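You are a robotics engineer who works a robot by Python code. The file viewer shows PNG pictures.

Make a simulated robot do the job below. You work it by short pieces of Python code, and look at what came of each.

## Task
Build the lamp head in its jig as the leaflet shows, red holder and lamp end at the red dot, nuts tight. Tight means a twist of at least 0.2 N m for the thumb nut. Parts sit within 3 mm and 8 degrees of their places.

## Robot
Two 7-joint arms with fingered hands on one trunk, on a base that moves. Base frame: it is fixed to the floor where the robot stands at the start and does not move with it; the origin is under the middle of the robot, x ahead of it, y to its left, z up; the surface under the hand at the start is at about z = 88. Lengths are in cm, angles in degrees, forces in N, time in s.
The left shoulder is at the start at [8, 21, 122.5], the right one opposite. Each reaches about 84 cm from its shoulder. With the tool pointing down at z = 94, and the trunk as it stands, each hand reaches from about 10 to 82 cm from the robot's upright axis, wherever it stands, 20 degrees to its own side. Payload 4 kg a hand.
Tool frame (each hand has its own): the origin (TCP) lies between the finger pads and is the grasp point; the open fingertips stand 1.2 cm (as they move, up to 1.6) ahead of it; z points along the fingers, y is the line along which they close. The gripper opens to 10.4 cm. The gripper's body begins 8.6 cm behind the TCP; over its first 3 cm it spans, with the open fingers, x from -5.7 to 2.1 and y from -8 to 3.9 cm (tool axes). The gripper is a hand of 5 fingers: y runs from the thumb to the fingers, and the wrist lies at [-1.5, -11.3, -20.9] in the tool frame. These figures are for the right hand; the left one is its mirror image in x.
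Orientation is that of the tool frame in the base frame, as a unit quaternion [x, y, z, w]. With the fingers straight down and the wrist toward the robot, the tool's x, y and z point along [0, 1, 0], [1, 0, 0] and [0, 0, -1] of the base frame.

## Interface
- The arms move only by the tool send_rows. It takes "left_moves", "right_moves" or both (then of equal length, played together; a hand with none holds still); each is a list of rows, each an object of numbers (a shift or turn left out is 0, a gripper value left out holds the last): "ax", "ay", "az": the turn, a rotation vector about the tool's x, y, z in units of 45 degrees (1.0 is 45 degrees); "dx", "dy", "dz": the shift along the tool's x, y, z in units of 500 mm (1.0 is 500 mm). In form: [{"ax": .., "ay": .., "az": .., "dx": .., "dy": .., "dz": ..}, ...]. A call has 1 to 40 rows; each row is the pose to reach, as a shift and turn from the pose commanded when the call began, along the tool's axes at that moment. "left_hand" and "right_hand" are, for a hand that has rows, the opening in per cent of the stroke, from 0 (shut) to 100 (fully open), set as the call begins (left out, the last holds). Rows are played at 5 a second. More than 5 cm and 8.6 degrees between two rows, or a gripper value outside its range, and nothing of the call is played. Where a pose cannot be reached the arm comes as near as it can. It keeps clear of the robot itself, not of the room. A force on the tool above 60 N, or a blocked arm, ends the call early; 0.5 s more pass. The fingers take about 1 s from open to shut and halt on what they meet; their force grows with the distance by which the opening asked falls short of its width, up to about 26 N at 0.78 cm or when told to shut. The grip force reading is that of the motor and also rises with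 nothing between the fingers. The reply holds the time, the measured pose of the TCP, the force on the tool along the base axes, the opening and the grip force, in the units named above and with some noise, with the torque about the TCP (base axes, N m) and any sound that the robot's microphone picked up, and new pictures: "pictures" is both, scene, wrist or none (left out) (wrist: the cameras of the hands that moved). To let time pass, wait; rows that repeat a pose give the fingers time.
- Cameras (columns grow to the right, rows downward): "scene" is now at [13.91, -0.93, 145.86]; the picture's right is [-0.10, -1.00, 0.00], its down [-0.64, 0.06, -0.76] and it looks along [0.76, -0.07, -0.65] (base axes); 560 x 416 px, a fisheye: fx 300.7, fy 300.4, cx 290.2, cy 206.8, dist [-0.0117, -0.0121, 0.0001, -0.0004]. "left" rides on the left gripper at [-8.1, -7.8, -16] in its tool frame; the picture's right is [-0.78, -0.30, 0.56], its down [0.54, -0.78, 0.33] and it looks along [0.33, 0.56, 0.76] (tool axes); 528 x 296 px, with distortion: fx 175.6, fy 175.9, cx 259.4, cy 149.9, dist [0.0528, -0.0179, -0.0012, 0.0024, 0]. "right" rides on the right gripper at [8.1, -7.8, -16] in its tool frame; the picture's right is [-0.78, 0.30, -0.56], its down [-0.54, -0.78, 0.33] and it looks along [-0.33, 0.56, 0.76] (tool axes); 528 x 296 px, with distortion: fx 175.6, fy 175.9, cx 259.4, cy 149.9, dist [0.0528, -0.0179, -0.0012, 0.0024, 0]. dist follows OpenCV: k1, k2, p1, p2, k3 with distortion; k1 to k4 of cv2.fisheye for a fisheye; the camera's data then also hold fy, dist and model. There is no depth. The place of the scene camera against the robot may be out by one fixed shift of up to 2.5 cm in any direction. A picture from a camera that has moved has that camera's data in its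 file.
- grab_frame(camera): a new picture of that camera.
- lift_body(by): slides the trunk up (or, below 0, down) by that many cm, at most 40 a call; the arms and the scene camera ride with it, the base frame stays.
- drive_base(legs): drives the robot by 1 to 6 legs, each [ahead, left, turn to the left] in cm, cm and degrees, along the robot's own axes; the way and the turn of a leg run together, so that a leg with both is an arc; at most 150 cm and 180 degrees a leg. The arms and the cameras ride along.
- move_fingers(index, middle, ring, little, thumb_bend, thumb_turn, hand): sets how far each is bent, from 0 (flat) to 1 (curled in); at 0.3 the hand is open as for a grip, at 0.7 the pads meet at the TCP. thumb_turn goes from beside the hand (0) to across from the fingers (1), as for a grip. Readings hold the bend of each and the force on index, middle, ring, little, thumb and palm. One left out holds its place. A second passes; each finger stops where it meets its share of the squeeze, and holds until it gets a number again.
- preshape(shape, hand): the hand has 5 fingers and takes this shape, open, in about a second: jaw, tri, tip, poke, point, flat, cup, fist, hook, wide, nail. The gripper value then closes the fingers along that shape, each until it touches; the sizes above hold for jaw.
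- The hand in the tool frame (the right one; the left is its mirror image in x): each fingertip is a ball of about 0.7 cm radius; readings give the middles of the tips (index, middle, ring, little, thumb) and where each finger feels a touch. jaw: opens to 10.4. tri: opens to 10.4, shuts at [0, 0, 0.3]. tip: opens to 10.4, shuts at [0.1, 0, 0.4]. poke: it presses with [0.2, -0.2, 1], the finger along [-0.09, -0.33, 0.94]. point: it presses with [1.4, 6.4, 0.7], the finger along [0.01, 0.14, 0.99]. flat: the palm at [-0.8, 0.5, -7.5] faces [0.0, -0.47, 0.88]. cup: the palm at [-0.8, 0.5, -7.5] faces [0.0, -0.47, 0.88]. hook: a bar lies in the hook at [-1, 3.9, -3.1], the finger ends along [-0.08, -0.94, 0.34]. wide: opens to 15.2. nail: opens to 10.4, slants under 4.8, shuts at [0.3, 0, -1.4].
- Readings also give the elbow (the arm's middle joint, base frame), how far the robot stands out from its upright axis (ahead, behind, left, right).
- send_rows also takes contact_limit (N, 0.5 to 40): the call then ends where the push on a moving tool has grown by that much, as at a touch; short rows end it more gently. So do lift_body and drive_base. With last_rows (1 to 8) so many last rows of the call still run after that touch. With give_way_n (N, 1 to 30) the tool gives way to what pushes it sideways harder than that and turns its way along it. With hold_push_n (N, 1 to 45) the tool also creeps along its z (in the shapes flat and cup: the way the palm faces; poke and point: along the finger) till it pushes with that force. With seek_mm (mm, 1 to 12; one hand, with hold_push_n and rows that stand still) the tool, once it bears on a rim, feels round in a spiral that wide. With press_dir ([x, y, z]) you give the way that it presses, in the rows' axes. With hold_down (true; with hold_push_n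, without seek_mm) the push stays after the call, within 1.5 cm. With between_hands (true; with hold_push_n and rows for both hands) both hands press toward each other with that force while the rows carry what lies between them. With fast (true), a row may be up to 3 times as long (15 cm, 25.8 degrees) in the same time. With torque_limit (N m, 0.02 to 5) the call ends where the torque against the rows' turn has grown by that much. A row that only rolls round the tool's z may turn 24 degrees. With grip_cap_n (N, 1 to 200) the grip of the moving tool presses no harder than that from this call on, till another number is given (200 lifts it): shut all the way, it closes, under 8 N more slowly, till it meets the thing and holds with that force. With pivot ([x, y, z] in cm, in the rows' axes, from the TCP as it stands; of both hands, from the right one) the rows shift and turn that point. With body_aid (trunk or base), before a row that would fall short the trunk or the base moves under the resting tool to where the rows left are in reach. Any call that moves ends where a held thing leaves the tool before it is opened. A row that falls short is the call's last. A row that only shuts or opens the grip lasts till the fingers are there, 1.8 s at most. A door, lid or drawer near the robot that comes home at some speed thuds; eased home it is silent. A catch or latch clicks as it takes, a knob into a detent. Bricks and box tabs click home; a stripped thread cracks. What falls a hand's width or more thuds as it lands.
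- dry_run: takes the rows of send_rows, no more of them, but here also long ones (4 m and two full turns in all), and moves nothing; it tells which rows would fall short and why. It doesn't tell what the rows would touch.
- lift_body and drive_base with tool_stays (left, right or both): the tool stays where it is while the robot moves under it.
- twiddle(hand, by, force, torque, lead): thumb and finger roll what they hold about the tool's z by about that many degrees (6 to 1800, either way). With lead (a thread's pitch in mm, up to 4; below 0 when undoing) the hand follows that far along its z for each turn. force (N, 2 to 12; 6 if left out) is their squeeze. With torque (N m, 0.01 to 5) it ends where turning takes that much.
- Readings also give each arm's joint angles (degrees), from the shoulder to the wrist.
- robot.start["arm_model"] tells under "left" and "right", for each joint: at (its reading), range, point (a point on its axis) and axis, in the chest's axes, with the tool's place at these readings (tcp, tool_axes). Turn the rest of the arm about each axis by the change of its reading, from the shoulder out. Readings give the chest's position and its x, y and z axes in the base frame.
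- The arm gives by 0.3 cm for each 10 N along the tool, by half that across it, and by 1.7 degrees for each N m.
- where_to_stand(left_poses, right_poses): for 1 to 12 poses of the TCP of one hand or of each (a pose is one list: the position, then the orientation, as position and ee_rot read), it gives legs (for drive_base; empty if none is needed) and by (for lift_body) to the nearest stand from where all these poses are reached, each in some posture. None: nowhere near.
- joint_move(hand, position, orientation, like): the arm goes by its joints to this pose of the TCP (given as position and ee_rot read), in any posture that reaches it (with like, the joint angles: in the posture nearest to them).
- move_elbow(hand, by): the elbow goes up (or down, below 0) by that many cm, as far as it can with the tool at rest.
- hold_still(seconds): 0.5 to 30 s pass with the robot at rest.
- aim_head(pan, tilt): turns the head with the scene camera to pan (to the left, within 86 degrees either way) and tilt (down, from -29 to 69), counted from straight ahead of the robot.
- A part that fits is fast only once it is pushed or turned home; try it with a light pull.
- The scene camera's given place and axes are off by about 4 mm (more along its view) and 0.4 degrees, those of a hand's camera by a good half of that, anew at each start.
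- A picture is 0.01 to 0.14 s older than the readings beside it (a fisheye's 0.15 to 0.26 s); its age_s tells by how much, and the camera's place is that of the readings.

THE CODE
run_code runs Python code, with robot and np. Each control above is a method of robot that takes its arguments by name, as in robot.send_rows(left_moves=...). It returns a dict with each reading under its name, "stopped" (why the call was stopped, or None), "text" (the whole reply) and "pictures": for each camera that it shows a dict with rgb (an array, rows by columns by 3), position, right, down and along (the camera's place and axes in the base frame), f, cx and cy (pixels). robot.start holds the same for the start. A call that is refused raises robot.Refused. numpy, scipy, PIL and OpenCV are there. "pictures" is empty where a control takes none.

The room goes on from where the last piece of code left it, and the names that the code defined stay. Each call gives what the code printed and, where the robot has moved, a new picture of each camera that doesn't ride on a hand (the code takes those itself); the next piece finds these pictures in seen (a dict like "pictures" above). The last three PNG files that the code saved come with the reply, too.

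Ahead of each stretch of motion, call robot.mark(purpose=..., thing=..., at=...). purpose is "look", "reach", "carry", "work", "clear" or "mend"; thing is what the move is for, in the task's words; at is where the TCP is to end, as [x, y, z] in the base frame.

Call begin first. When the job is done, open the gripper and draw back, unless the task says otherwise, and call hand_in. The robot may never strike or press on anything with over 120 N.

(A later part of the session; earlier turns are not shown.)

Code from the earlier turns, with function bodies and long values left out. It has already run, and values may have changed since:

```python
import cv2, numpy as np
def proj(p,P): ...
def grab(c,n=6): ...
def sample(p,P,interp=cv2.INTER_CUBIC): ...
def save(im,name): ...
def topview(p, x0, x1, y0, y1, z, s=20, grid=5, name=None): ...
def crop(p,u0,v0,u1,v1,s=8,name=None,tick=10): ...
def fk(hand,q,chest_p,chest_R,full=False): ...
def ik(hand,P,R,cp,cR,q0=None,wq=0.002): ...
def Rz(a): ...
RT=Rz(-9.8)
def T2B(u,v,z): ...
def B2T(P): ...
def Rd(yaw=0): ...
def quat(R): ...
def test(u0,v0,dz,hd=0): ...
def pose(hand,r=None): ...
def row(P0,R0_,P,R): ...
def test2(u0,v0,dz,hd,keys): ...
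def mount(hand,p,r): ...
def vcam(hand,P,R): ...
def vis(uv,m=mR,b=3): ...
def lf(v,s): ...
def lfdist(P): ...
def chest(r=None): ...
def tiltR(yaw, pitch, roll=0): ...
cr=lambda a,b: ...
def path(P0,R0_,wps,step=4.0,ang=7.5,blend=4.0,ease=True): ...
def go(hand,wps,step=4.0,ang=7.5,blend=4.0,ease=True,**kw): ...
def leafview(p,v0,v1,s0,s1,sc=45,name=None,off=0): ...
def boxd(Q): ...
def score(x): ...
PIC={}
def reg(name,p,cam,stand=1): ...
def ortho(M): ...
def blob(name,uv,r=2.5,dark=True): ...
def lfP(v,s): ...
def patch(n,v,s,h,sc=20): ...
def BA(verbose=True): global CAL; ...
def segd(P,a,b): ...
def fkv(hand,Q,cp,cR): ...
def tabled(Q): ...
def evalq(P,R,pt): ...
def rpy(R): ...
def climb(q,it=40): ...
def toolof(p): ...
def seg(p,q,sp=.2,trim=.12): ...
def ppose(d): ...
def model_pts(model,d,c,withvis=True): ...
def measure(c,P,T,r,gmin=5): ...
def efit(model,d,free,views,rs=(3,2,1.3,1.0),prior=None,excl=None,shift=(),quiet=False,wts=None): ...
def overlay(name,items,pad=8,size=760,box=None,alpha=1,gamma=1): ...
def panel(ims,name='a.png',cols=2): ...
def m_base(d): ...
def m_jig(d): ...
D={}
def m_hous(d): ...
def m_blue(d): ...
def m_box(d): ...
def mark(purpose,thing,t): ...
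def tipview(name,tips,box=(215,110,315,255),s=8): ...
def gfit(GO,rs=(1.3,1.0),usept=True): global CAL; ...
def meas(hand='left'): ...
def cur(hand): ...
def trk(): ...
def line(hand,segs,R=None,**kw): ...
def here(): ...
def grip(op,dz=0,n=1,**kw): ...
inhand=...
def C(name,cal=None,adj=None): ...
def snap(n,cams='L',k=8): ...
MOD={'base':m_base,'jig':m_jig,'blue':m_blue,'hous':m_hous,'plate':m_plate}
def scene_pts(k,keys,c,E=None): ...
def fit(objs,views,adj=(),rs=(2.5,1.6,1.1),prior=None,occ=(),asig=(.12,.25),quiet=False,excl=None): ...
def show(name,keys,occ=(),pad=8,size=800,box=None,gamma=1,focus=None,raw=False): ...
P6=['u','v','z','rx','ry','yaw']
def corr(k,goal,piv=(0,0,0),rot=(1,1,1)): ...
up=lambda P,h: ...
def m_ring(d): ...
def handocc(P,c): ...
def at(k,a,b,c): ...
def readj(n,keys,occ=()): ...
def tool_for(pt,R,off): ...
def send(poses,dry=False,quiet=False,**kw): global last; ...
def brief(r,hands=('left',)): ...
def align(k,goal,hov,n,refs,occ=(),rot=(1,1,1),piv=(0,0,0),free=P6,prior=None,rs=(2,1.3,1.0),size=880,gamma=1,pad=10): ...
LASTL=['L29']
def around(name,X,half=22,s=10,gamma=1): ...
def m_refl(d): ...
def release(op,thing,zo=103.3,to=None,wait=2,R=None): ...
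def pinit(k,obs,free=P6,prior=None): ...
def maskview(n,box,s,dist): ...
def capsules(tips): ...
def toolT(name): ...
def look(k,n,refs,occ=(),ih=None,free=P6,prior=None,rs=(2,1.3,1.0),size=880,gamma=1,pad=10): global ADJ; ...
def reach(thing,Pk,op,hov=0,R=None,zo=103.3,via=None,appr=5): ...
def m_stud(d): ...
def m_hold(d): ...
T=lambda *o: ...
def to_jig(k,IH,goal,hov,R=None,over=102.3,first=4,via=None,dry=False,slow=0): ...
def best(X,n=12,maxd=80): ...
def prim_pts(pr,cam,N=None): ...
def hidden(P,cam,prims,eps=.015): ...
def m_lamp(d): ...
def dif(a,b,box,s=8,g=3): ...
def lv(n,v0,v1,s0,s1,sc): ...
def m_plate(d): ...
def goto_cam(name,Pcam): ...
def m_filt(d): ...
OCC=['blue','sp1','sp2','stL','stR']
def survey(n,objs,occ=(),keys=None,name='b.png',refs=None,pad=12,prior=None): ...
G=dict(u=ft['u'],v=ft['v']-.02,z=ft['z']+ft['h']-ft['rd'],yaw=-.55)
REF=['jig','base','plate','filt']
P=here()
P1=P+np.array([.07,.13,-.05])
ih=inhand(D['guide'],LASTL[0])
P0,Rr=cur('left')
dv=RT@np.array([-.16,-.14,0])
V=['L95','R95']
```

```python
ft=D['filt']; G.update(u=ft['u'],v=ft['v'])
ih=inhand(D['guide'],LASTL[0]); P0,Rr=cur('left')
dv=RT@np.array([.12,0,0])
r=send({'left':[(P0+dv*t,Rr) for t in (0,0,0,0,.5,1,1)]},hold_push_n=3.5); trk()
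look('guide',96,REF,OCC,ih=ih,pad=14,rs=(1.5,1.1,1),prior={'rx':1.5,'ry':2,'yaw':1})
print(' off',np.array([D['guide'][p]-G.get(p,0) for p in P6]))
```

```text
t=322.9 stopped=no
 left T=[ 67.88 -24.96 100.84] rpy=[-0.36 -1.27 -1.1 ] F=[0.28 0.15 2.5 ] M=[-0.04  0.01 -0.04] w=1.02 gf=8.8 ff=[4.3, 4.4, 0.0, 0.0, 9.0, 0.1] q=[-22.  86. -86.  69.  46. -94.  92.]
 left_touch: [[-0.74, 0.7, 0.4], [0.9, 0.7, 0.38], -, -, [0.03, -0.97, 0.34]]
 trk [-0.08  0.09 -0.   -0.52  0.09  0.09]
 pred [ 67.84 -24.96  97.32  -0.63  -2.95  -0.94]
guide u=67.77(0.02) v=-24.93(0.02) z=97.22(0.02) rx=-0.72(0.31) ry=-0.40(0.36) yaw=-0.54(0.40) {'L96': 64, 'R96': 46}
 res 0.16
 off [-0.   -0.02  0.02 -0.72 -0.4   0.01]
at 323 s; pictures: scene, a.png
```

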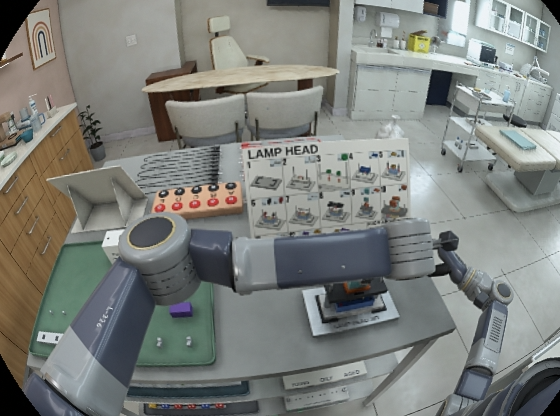

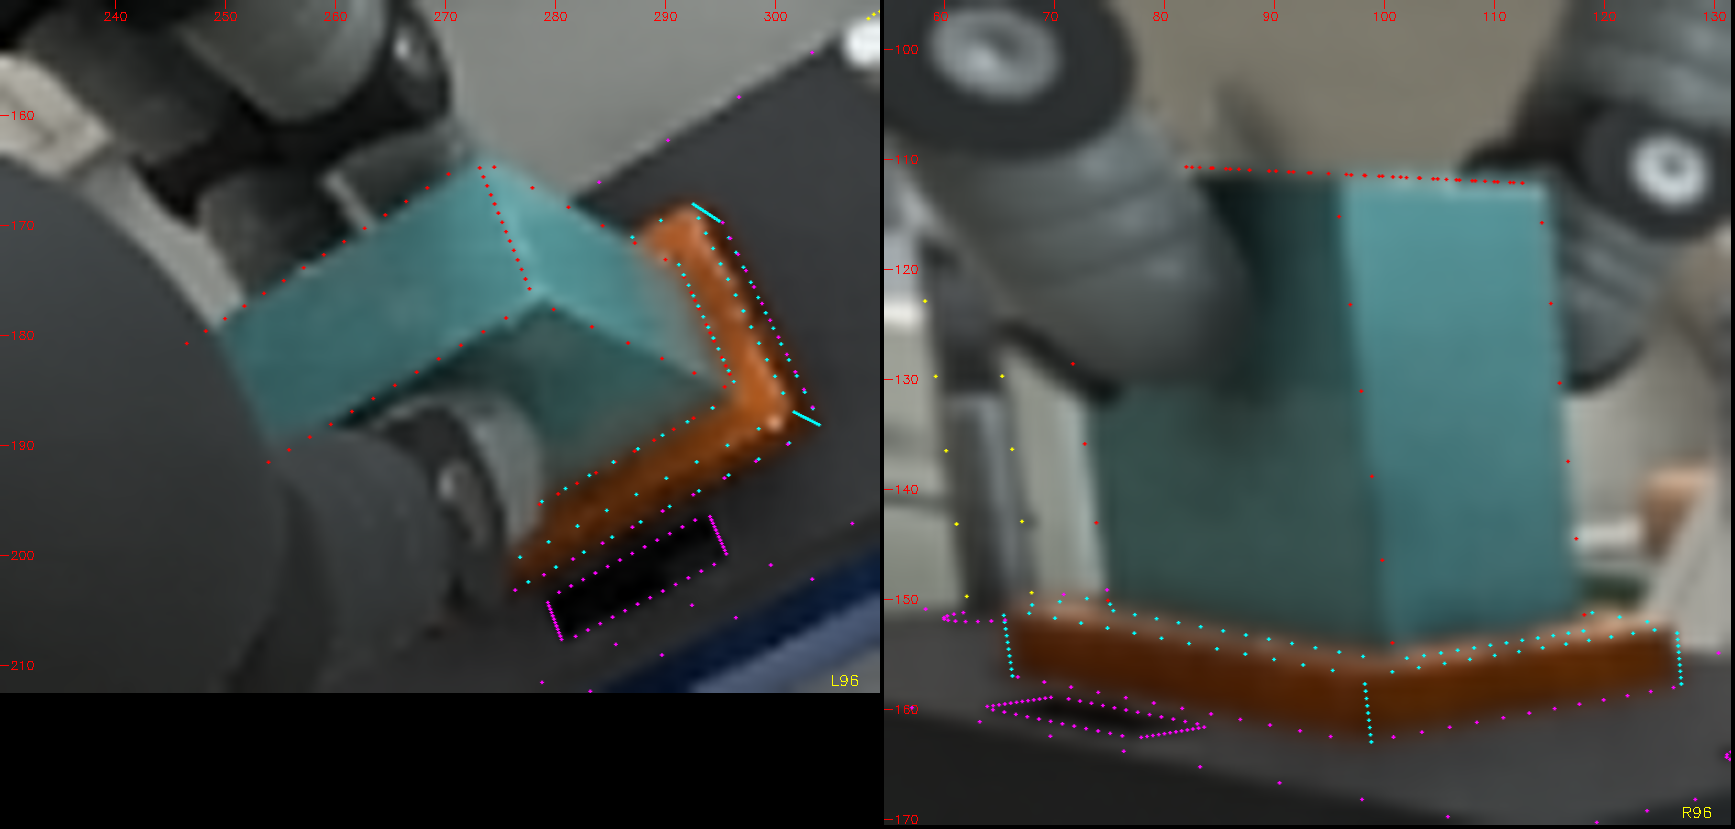

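```python
release(32,'light guide',zo=104.6,wait=3)
survey(97,{'guide':P6,'filt':['u','v','yaw'],'plate':['u','v','yaw']},occ=OCC,keys=['guide','filt'],pad=20)
X=(64.6,36.8,90.8)
b=best(X,30); print(b)
```

```text
t=325.8 stopped=no
 left T=[ 68.09 -24.04 104.33] rpy=[-0.02  0.04 -0.3 ] F=[-0.06 -0.21  0.3 ] M=[ 0.02  0.   -0.01] w=3.07 gf=0.0 ff=[0.0, 0.0, 0.0, 0.0, 0.1, 0.0] q=[-21.  89. -82.  70.  49. -98.  90.]
 trk [ 0.13  0.01 -0.27 -0.02  0.04  0.1 ]
plate u=67.75(0.01) v=-24.91(0.01) yaw=-0.70(0.09) {'L97': 164, 'R97': 176}
filt u=67.76(0.02) v=-24.88(0.02) yaw=-1.10(0.44) {'L97': 78, 'R97': 66}
guide u=67.74(0.02) v=-24.96(0.02) z=97.27(0.01) rx=0.41(0.26) ry=-0.49(0.31) yaw=-1.12(0.36) {'L97': 82, 'R97': 63}
 adj {'L97': array([-0.19,  0.  , -0.29, -0.1 ,  0.05,  0.12]), 'R97': array([-0.11,  0.09,  0.09, -0.24, -0.08, -0.03])}
 res 0.16
[(np.float64(17.8), 'L20', array([309., 260.]), array([ 64.6,  28.7, 100. ])), (np.float64(17.5), 'L21', array([309., 257.]), array([ 64.5,  28.6, 100. ])), (np.float64(16.2), 'L19', array([327., 253.]), array([ 64.7,  28.6, 101.7])), (np.float64(15.8), 'L40', array([440., 213.]), array([ 64.7,  39.7, 107.9])), (np.float64(15.6), 'L41', array([437., 211.]), array([ 64.5,  39.6, 107.9])), (np.float64(15.4), 'L22', array([330., 249.]), array([ 64.5,  28.5, 102.4])), (np.float64(15.4), 'L61', array([433.,  59.]), array([ 56.6,  42.8, 105.6])), (np.float64(14.4), 'L12', array([261., 277.]), array([ 64.6,  27.9, 103.2])), (np.float64(14.3), 'L11', array([263., 277.]), array([ 64.6,  28. , 103.4])), (np.float64(13.8), 'L60', array([430.,  79.]), array([ 56.8,  44.9, 106.6])), (np.float64(12.6), 'L13', array([277., 272.]), array([ 64.7,  27.9, 105.5])), (np.float64(12.5), 'L62', array([430.,  91.]), array([ 56.7,  42.6, 109.7])), (np.float64(11.9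), 'L10', array([285., 267.]), array([ 64.6,  28.1, 106.6])), (np.float64(11.8), 'L53', array([363., 120.]), array([ 56.7,  39.9, 106.9])), (np.float64(11.8), 'L54', array([363., 120.]), array([ 56.7,  39.9, 106.9])), (np.float64(7.0), 'L69', array([138., 251.]), array([ 56.3,   6.8, 105.9])), (np.float64(6.5), 'L68', array([156., 249.]), array([ 56.4,   6.7, 108.4])), (np.float64(3.8), 'L0', array([297., 150.]), array([ 43.6,  25. , 132.3])), (np.float64(3.3), 'S0', array([170., 236.]), array([ 13.5,   0.9, 147.3])), (np.float64(3.2), 'S2', array([ 86., 337.]), array([ 36.6,  -4.9, 147.3])), (np.float64(3.2), 'S3', array([ 86., 337.]), array([ 36.5,  -4.8, 147.4])), (np.float64(3.2), 'S5', array([ 86., 337.]), array([ 36.5,  -4.8, 147.4])), (np.float64(3.2), 'S6', array([ 86., 337.]), array([ 36.5,  -4.8, 147.4])), (np.float64(3.2), 'S10', array([ 86., 336.]), array([ 36.4,  -4.8, 147.3])), (np.float64(3.2), 'L26', array([203., 282.]), array([ 60.1, -29.7, 117.3])), (np.float64(3.2), 'S73', array([ 87., 337.]), array([ 36.2,  -5.5, 147.6]))]
at 326 s; pictures: scene, b.png
```

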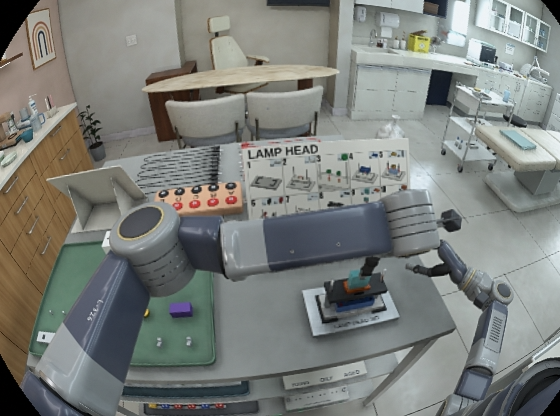

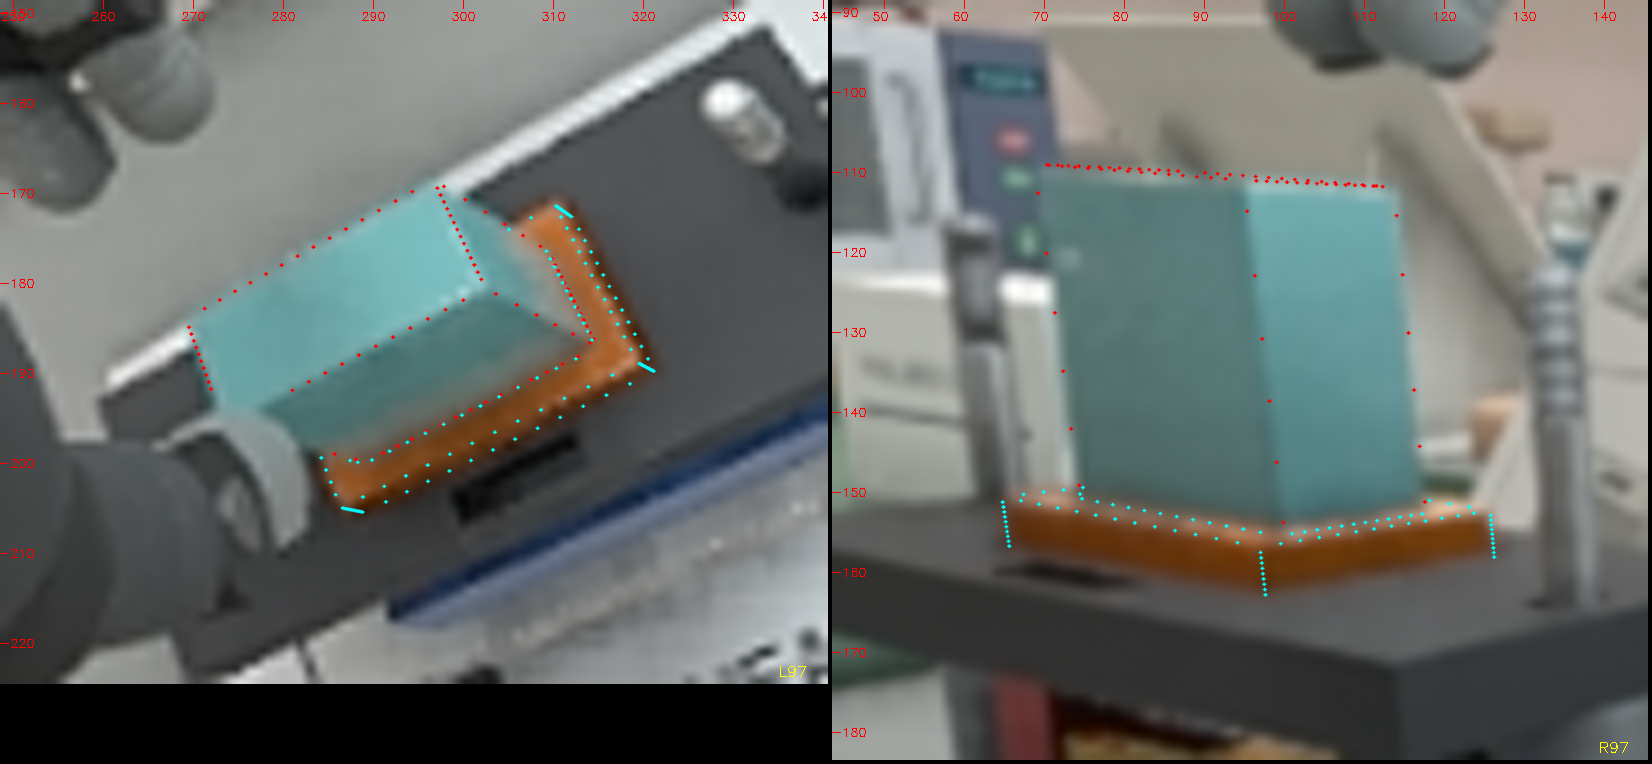

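```python
X=(64.6,36.8,90.3)
panel([around(n,X,h,s,.7) for n,h,s in [('L20',95,4),('L40',85,5),('L61',85,5),('L62',75,5),('L53',70,6),('L69',40,10)]],'a.png',2)
ims=[lv(n,-38,-47,8,18,90) for n in ['R2']]+[lv(n,-38,-47,8,18,90) for n in ['R3','R97']]
panel(ims,'b.png',2)
```

```text
at 326 s; pictures: b.png
```

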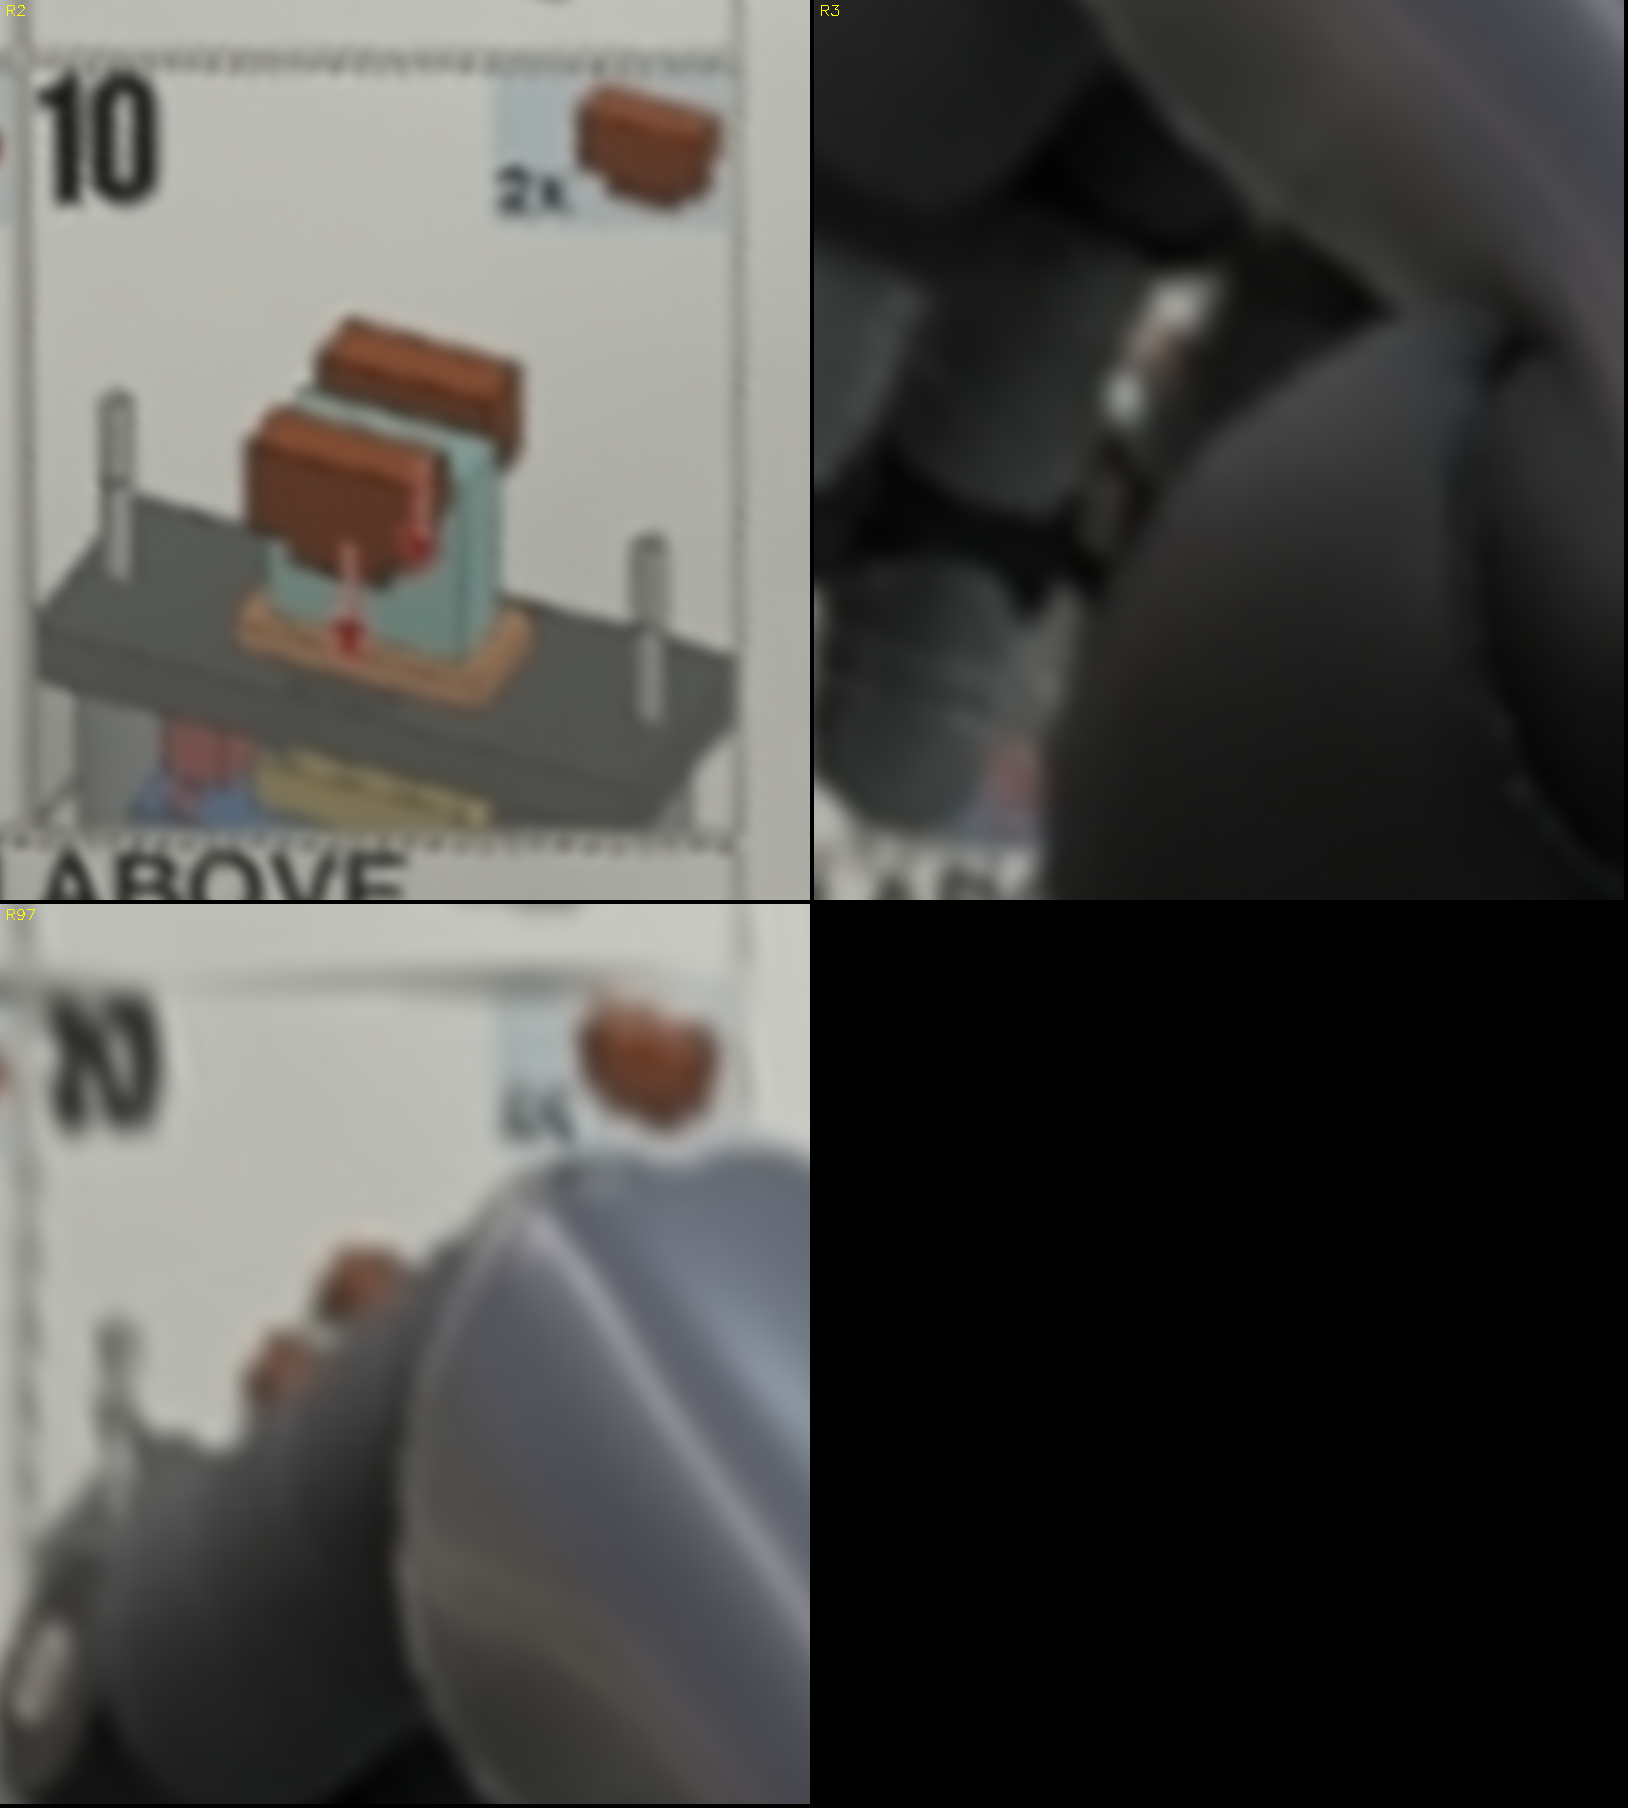

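```python
X=(64.6,36.8,90.3)
panel([around(n,X,h,s,.7) for n,h,s in [('L20',95,4),('L40',85,5),('L61',85,5),('L53',70,6)]],'a.png',2)
```

```text
at 326 s; pictures: a.png
```

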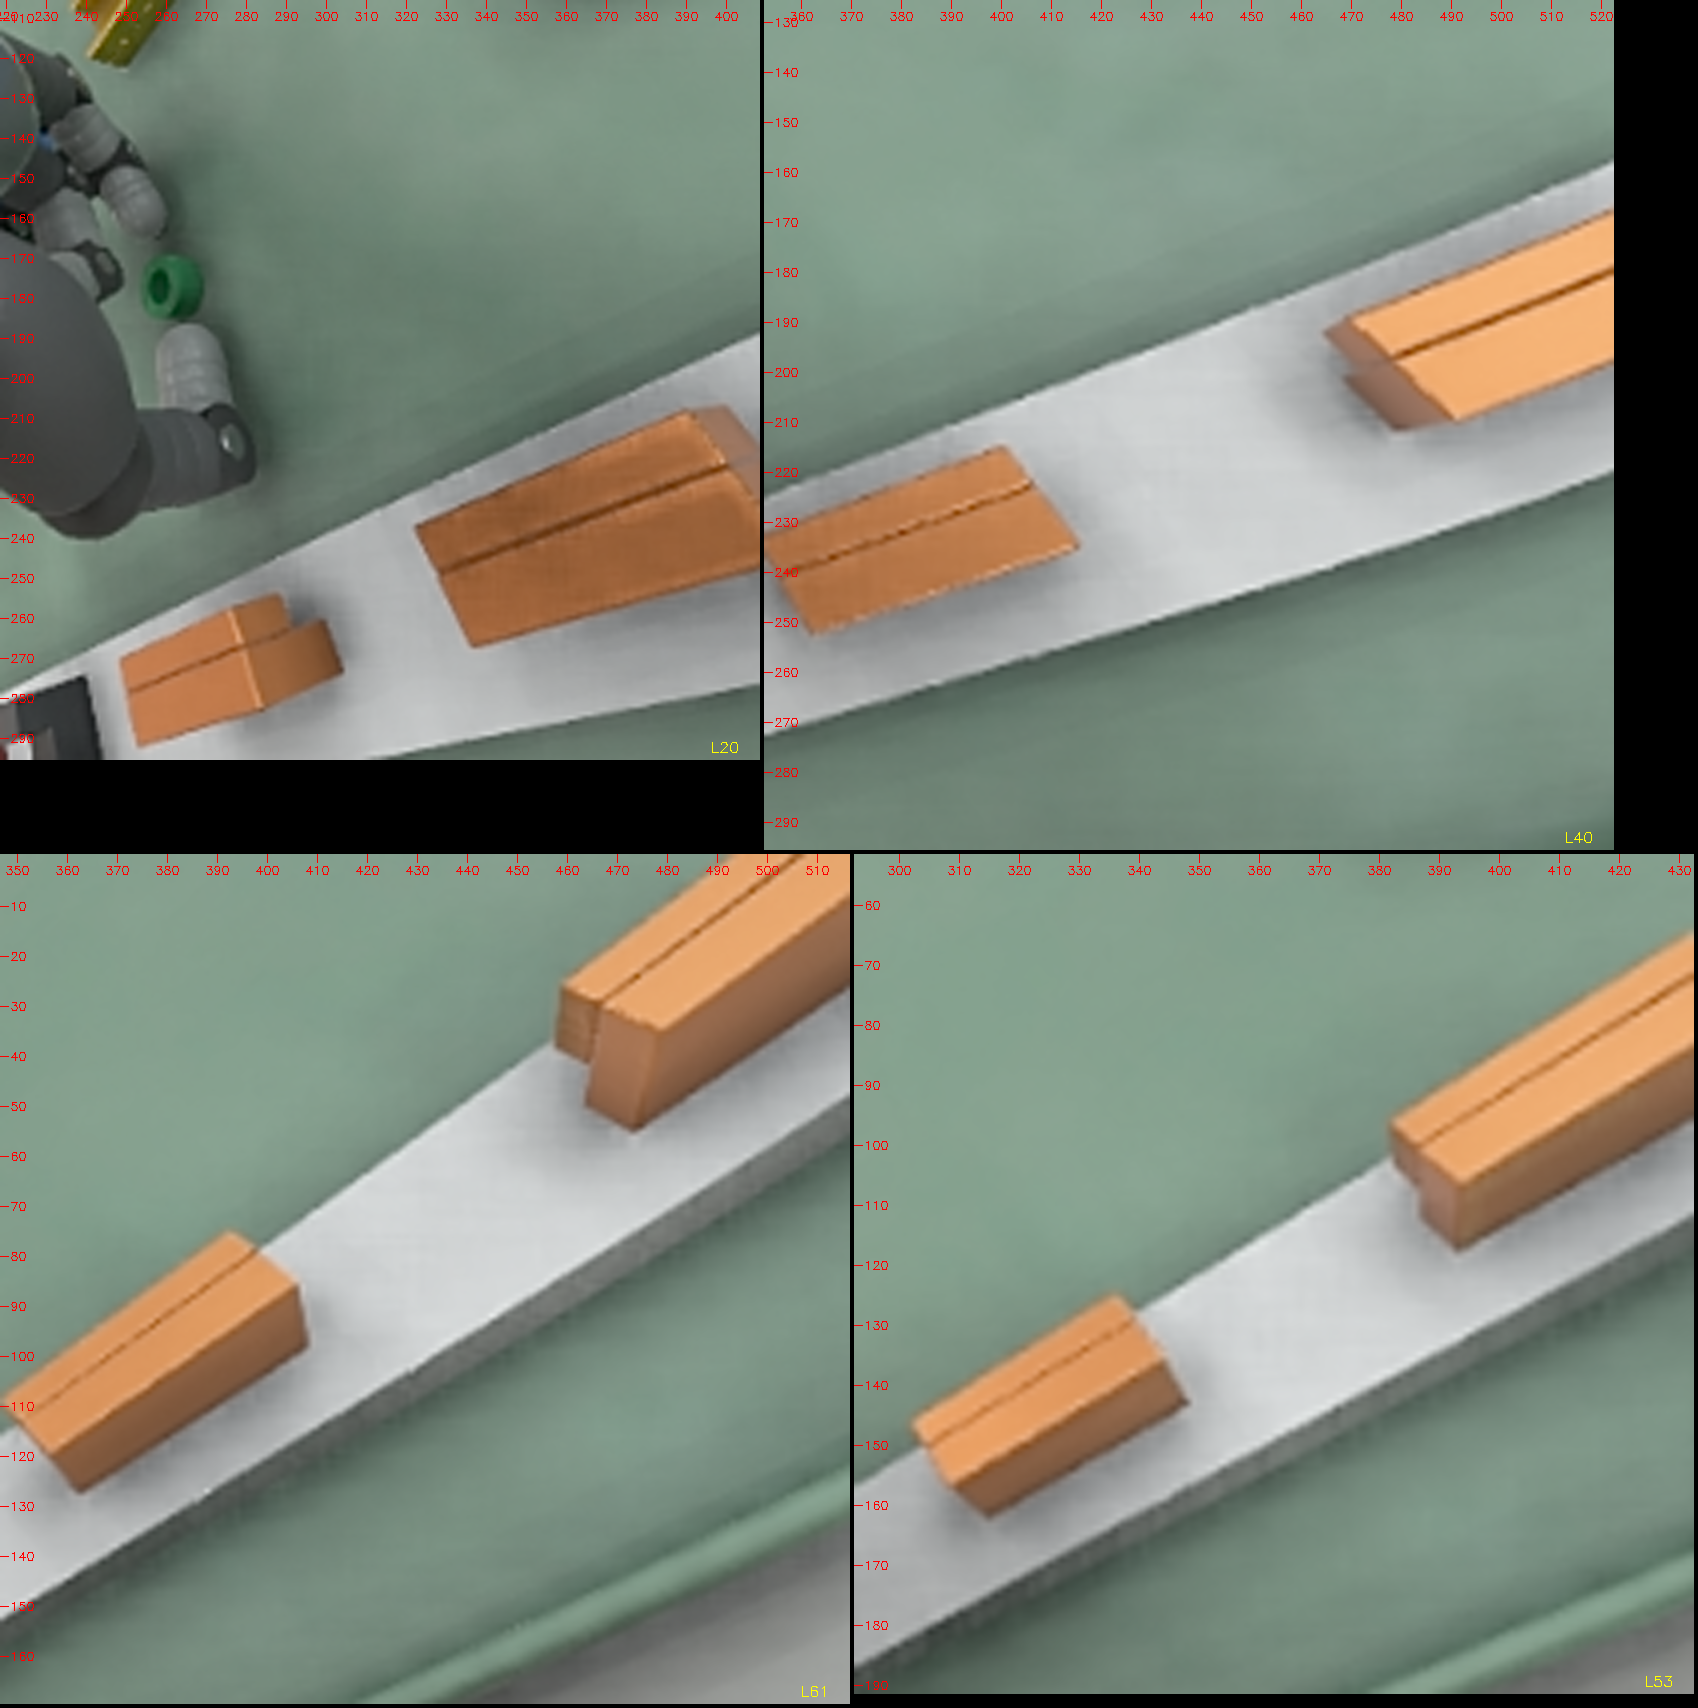

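```python
def m_blk(d):
    A,B,h,p,f=d['A'],d['B'],d['h'],d['p'],d['f']
    o=[('occ',0,0,0,h,A,B),('occ',A/2+p/2,0,f,h,p,B),('rect',p/2,0,h,A+p,B),('rect',0,0,0,A,B),('rect',A/2+p/2,0,f,p,B)]
    for t in(1,-1): o+=[('seg',(-A/2,t*B/2,0),(-A/2,t*B/2,h)),('seg',(A/2,t*B/2,0),(A/2,t*B/2,f)),('seg',(A/2+p,t*B/2,f),(A/2+p,t*B/2,h))]
    if d.get('tab',0): o.append(('box',d.get('to',0),0,-d['tab'],0,d['ta'],d['tb']))
    return o
MOD['b1']=MOD['b2']=m_blk
D['b1']=dict(u=64.35,v=33.1,z=89.57,yaw=-.4,rx=0,ry=0,A=.8,B=3.4,h=1.95,p=.55,f=.8); D['b2']=dict(D['b1'],v=40.5)
A,B,h,p,f=.4,1.7,1.95,.55,.8
pinit('b1',[('L61',(-A,B,h),(478.5,34.5)),('L61',(-A,B,0),(473.5,55)),('L61',(A+p,B,h),(459,25.3)),('L53',(-A,B,h),(393,106)),('L53',(-A,B,0),(393,117.5)),('L20',(-A,B,h),(336.5,267)),('L20',(A+p,B,h),(322,236.5)),('L20',(A+p,-B,h),(391,207.5))],['u','v','yaw'])
pinit('b2',[('L61',(-A,-B,h),(406,85.5)),('L61',(-A,-B,0),(408,97.5)),('L61',(A+p,-B,h),(392.5,75)),('L61',(-A,B,0),(362.5,127.3)),('L20',(-A,-B,h),(284,282.5)),('L20',(-A,-B,0),(304,273)),('L20',(A+p,B,h),(248.5,270))],['u','v','yaw'])
V=['L53','L61','L20','L40']
fit({'b1':['u','v','yaw','A','B','h','p','f'],'b2':['u','v','yaw','A','B','h','p','f']},V,adj=V[1:],rs=(3,2,1.3,1))
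panel([show(n,['b1','b2'],pad=8,size=850,gamma=.7) for n in V])
```

```text
init [64.29 33.18 -1.68] res 4.49
init [64.35 40.59 -0.34] res 2.56
b1 u=64.25(0.01) v=33.08(0.01) yaw=-0.46(0.13) A=0.75(0.01) B=3.54(0.01) h=1.97(0.01) p=0.56(0.01) f=0.81(0.02) {'L53': 124, 'L61': 91, 'L20': 141, 'L40': 102}
b2 u=64.32(0.01) v=40.55(0.01) yaw=-0.34(0.15) A=0.79(0.01) B=3.58(0.01) h=1.91(0.01) p=0.55(0.01) f=0.80(0.02) {'L53': 82, 'L61': 131, 'L20': 127, 'L40': 96}
 adj {'L61': array([-0.03, -0.12, -0.24,  0.  , -0.16, -0.11]), 'L20': array([-0.02,  0.04, -0.14,  0.16,  0.03,  0.19]), 'L40': array([-0.12,  0.04, -0.03, -0.12,  0.19, -0.3 ])}
 res 0.13
at 326 s; pictures: a.png
```

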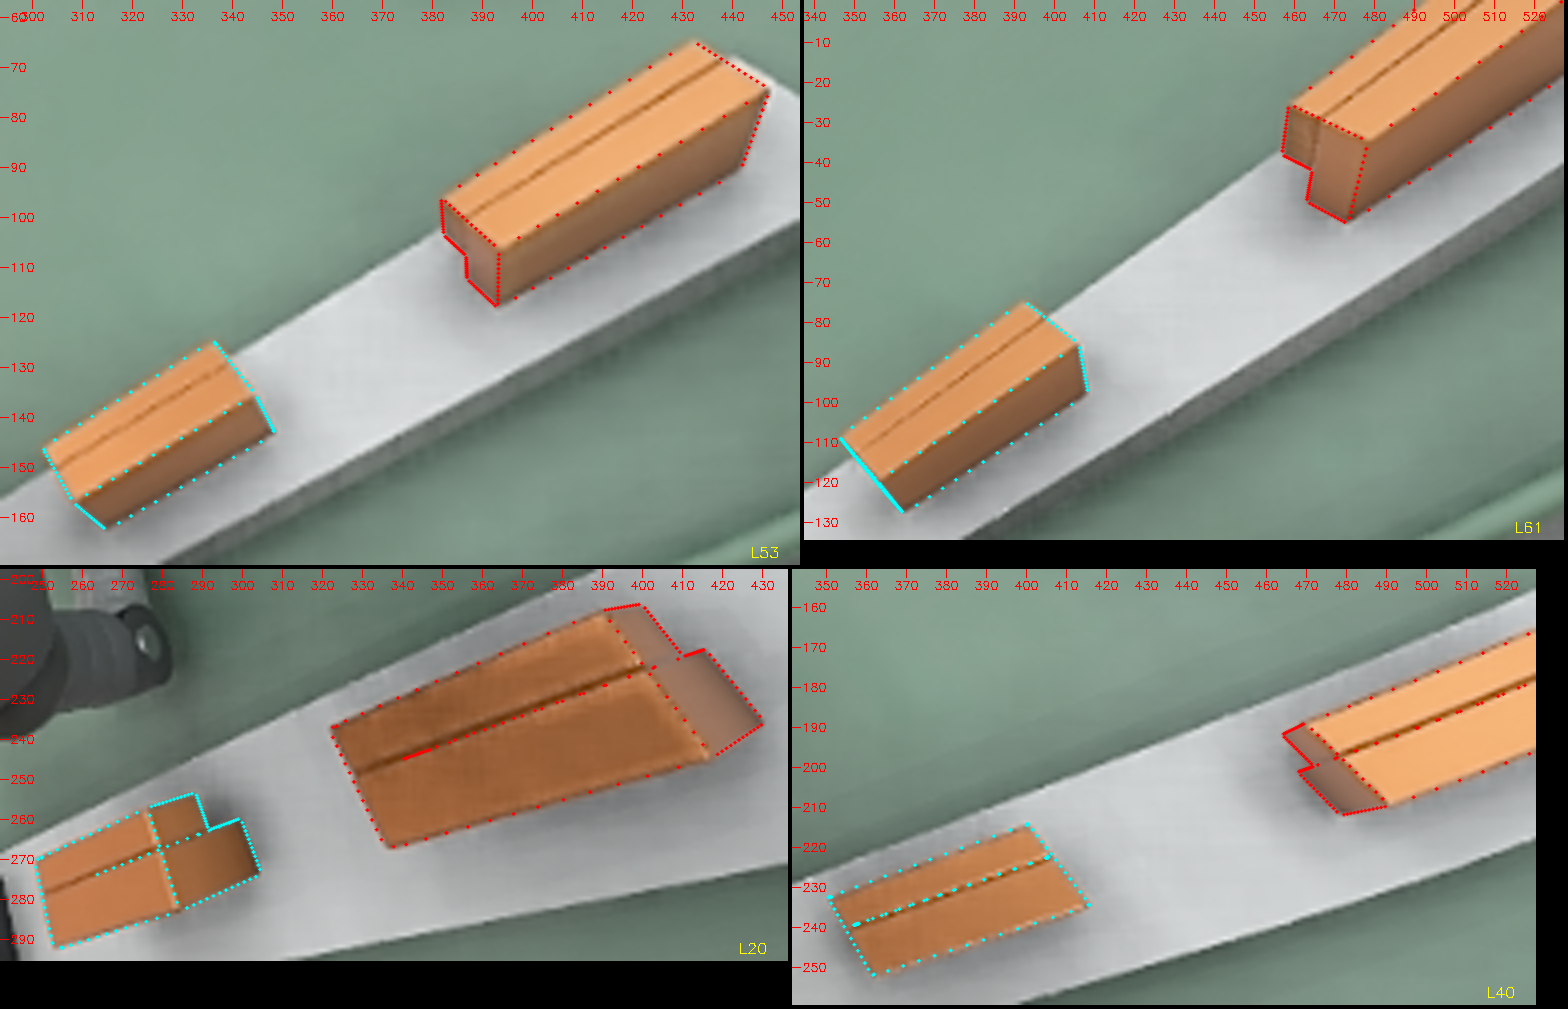

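```python
print(robot.start['arm_model']['left'])
def dry(wp): return send({'left':[(T2B(*p),R) for p,R in wp]},dry=True)
for yp in (-90,90):
  for v in (33.1,40.5):
    wp=[((66,0,104),Rd(yp/2*0)),((64.5,v-8,100),Rd(yp/2)),((64.5,v,96),Rd(yp)),((64.5,v,91.2),Rd(yp)),((64.5,v,97),Rd(yp)),((66,10,104),Rd(yp/3-30)),((66,-10,105),Rd(-75)),((67,-25,105),Rd(-90)),((66,-25,98.5),Rd(-90)),((69.6,-25,98.5),Rd(-90))]
    print(yp,v,dry(wp))
```

```text
{'at': [28.96, 71.73, -26.6, 92.55, 35.71, -115.55, 17.85], 'range': [[-107.0, 107.0], [-66.0, 124.0], [-147.0, 147.0], [2.0, 147.0], [-164.0, 164.0], [-115.0, 115.0], [-172.0, 172.0]], 'point': [[7.59, 20.93, 7.05], [7.61, 20.93, 0.05], [15.1, 25.07, -2.75], [31.65, 35.24, -10.97], [34.0, 31.69, -2.14], [42.6, 26.05, 15.47], [46.84, 26.05, 9.9]], 'axis': [[-0.0032, -0.0006, 1.0], [0.4842, -0.8749, 0.001], [-0.8318, -0.46, 0.3106], [0.3115, -0.8501, -0.4247], [-0.4219, 0.2767, -0.8634], [-0.244, -0.9518, -0.1858], [-0.6057, 0.0, 0.7957]], 'slides': [False, False, False, False, False, False, False], 'tcp': [54.05, 24.55, -5.39], 'tool_axes': [[0.0002, 1.0, 0.0002], [1.0, -0.0002, 0.0049], [0.0049, 0.0002, -1.0]]}
-90 33.1 every row is in reach
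left fingertips at the last pose, as now bent (base frame): [[63.0, -38.8, 97.8], [64.6, -39.0, 97.9], [66.8, -36.3, 103.7], [67.9, -36.3, 104.4], [64.6, -34.1, 97.9]]
-90 40.5 every row is in reach
left fingertips at the last pose, as now bent (base frame): [[63.0, -38.8, 97.8], [64.6, -39.0, 97.9], [66.8, -36.3, 103.7], [67.9, -36.3, 104.4], [64.6, -34.1, 97.9]]
90 33.1 every row is in reach
left fingertips at the last pose, as now bent (base frame): [[63.0, -38.8, 97.8], [64.6, -39.0, 97.9], [66.8, -36.3, 103.7], [67.9, -36.3, 104.4], [64.6, -34.1, 97.9]]
90 40.5 every row is in reach
left fingertips at the last pose, as now bent (base frame): [[63.0, -38.8, 97.8], [64.6, -39.0, 97.9], [66.8, -36.3, 103.7], [67.9, -36.3, 104.4], [64.6, -34.1, 97.9]]
at 326 s; pictures: scene
```

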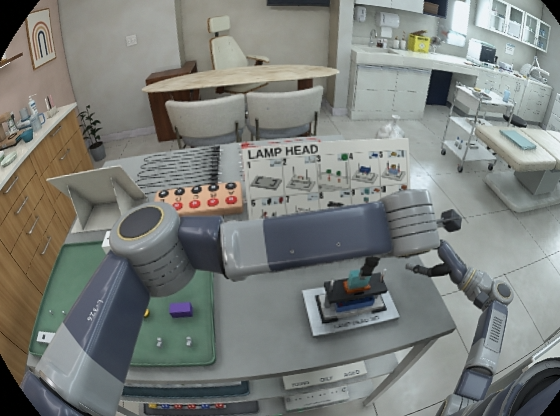

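```python
def toolgrid(n,x0,ys=range(-6,8),zs=range(-9,2),s=7,box=(20,70,170,200),gamma=.55):
    c=C('R'+str(n)); P,R=toolT('L'+str(n)); c['rgb']=255*(np.clip(c['rgb'],0,255)/255)**gamma; im=crop(c,*box,s)
    for y in ys:
        for z in zs:
            a,b=proj(c,P+R@np.array([x0,y,z],float)); p=(int((a-box[0]+.5)*s),int((b-box[1]+.5)*s))
            cv2.circle(im,p,2,(255,255,0) if y and z else (255,0,0),-1)
            if y==0: cv2.putText(im,str(z),(p[0]+3,p[1]),0,.4,(255,0,0),1)
            if z==0: cv2.putText(im,str(y),(p[0]+3,p[1]),0,.4,(255,0,0),1)
    cv2.putText(im,f'{n} x={x0}',(5,im.shape[0]-8),0,.6,(255,255,0),1); return im
panel([toolgrid(64,.9,s=6),toolgrid(71,2.5,s=6),toolgrid(79,2.5,s=6,box=(20,30,170,160)),toolgrid(86,.9,s=6,box=(20,50,170,180))])
```

```text
at 326 s; pictures: a.png
```

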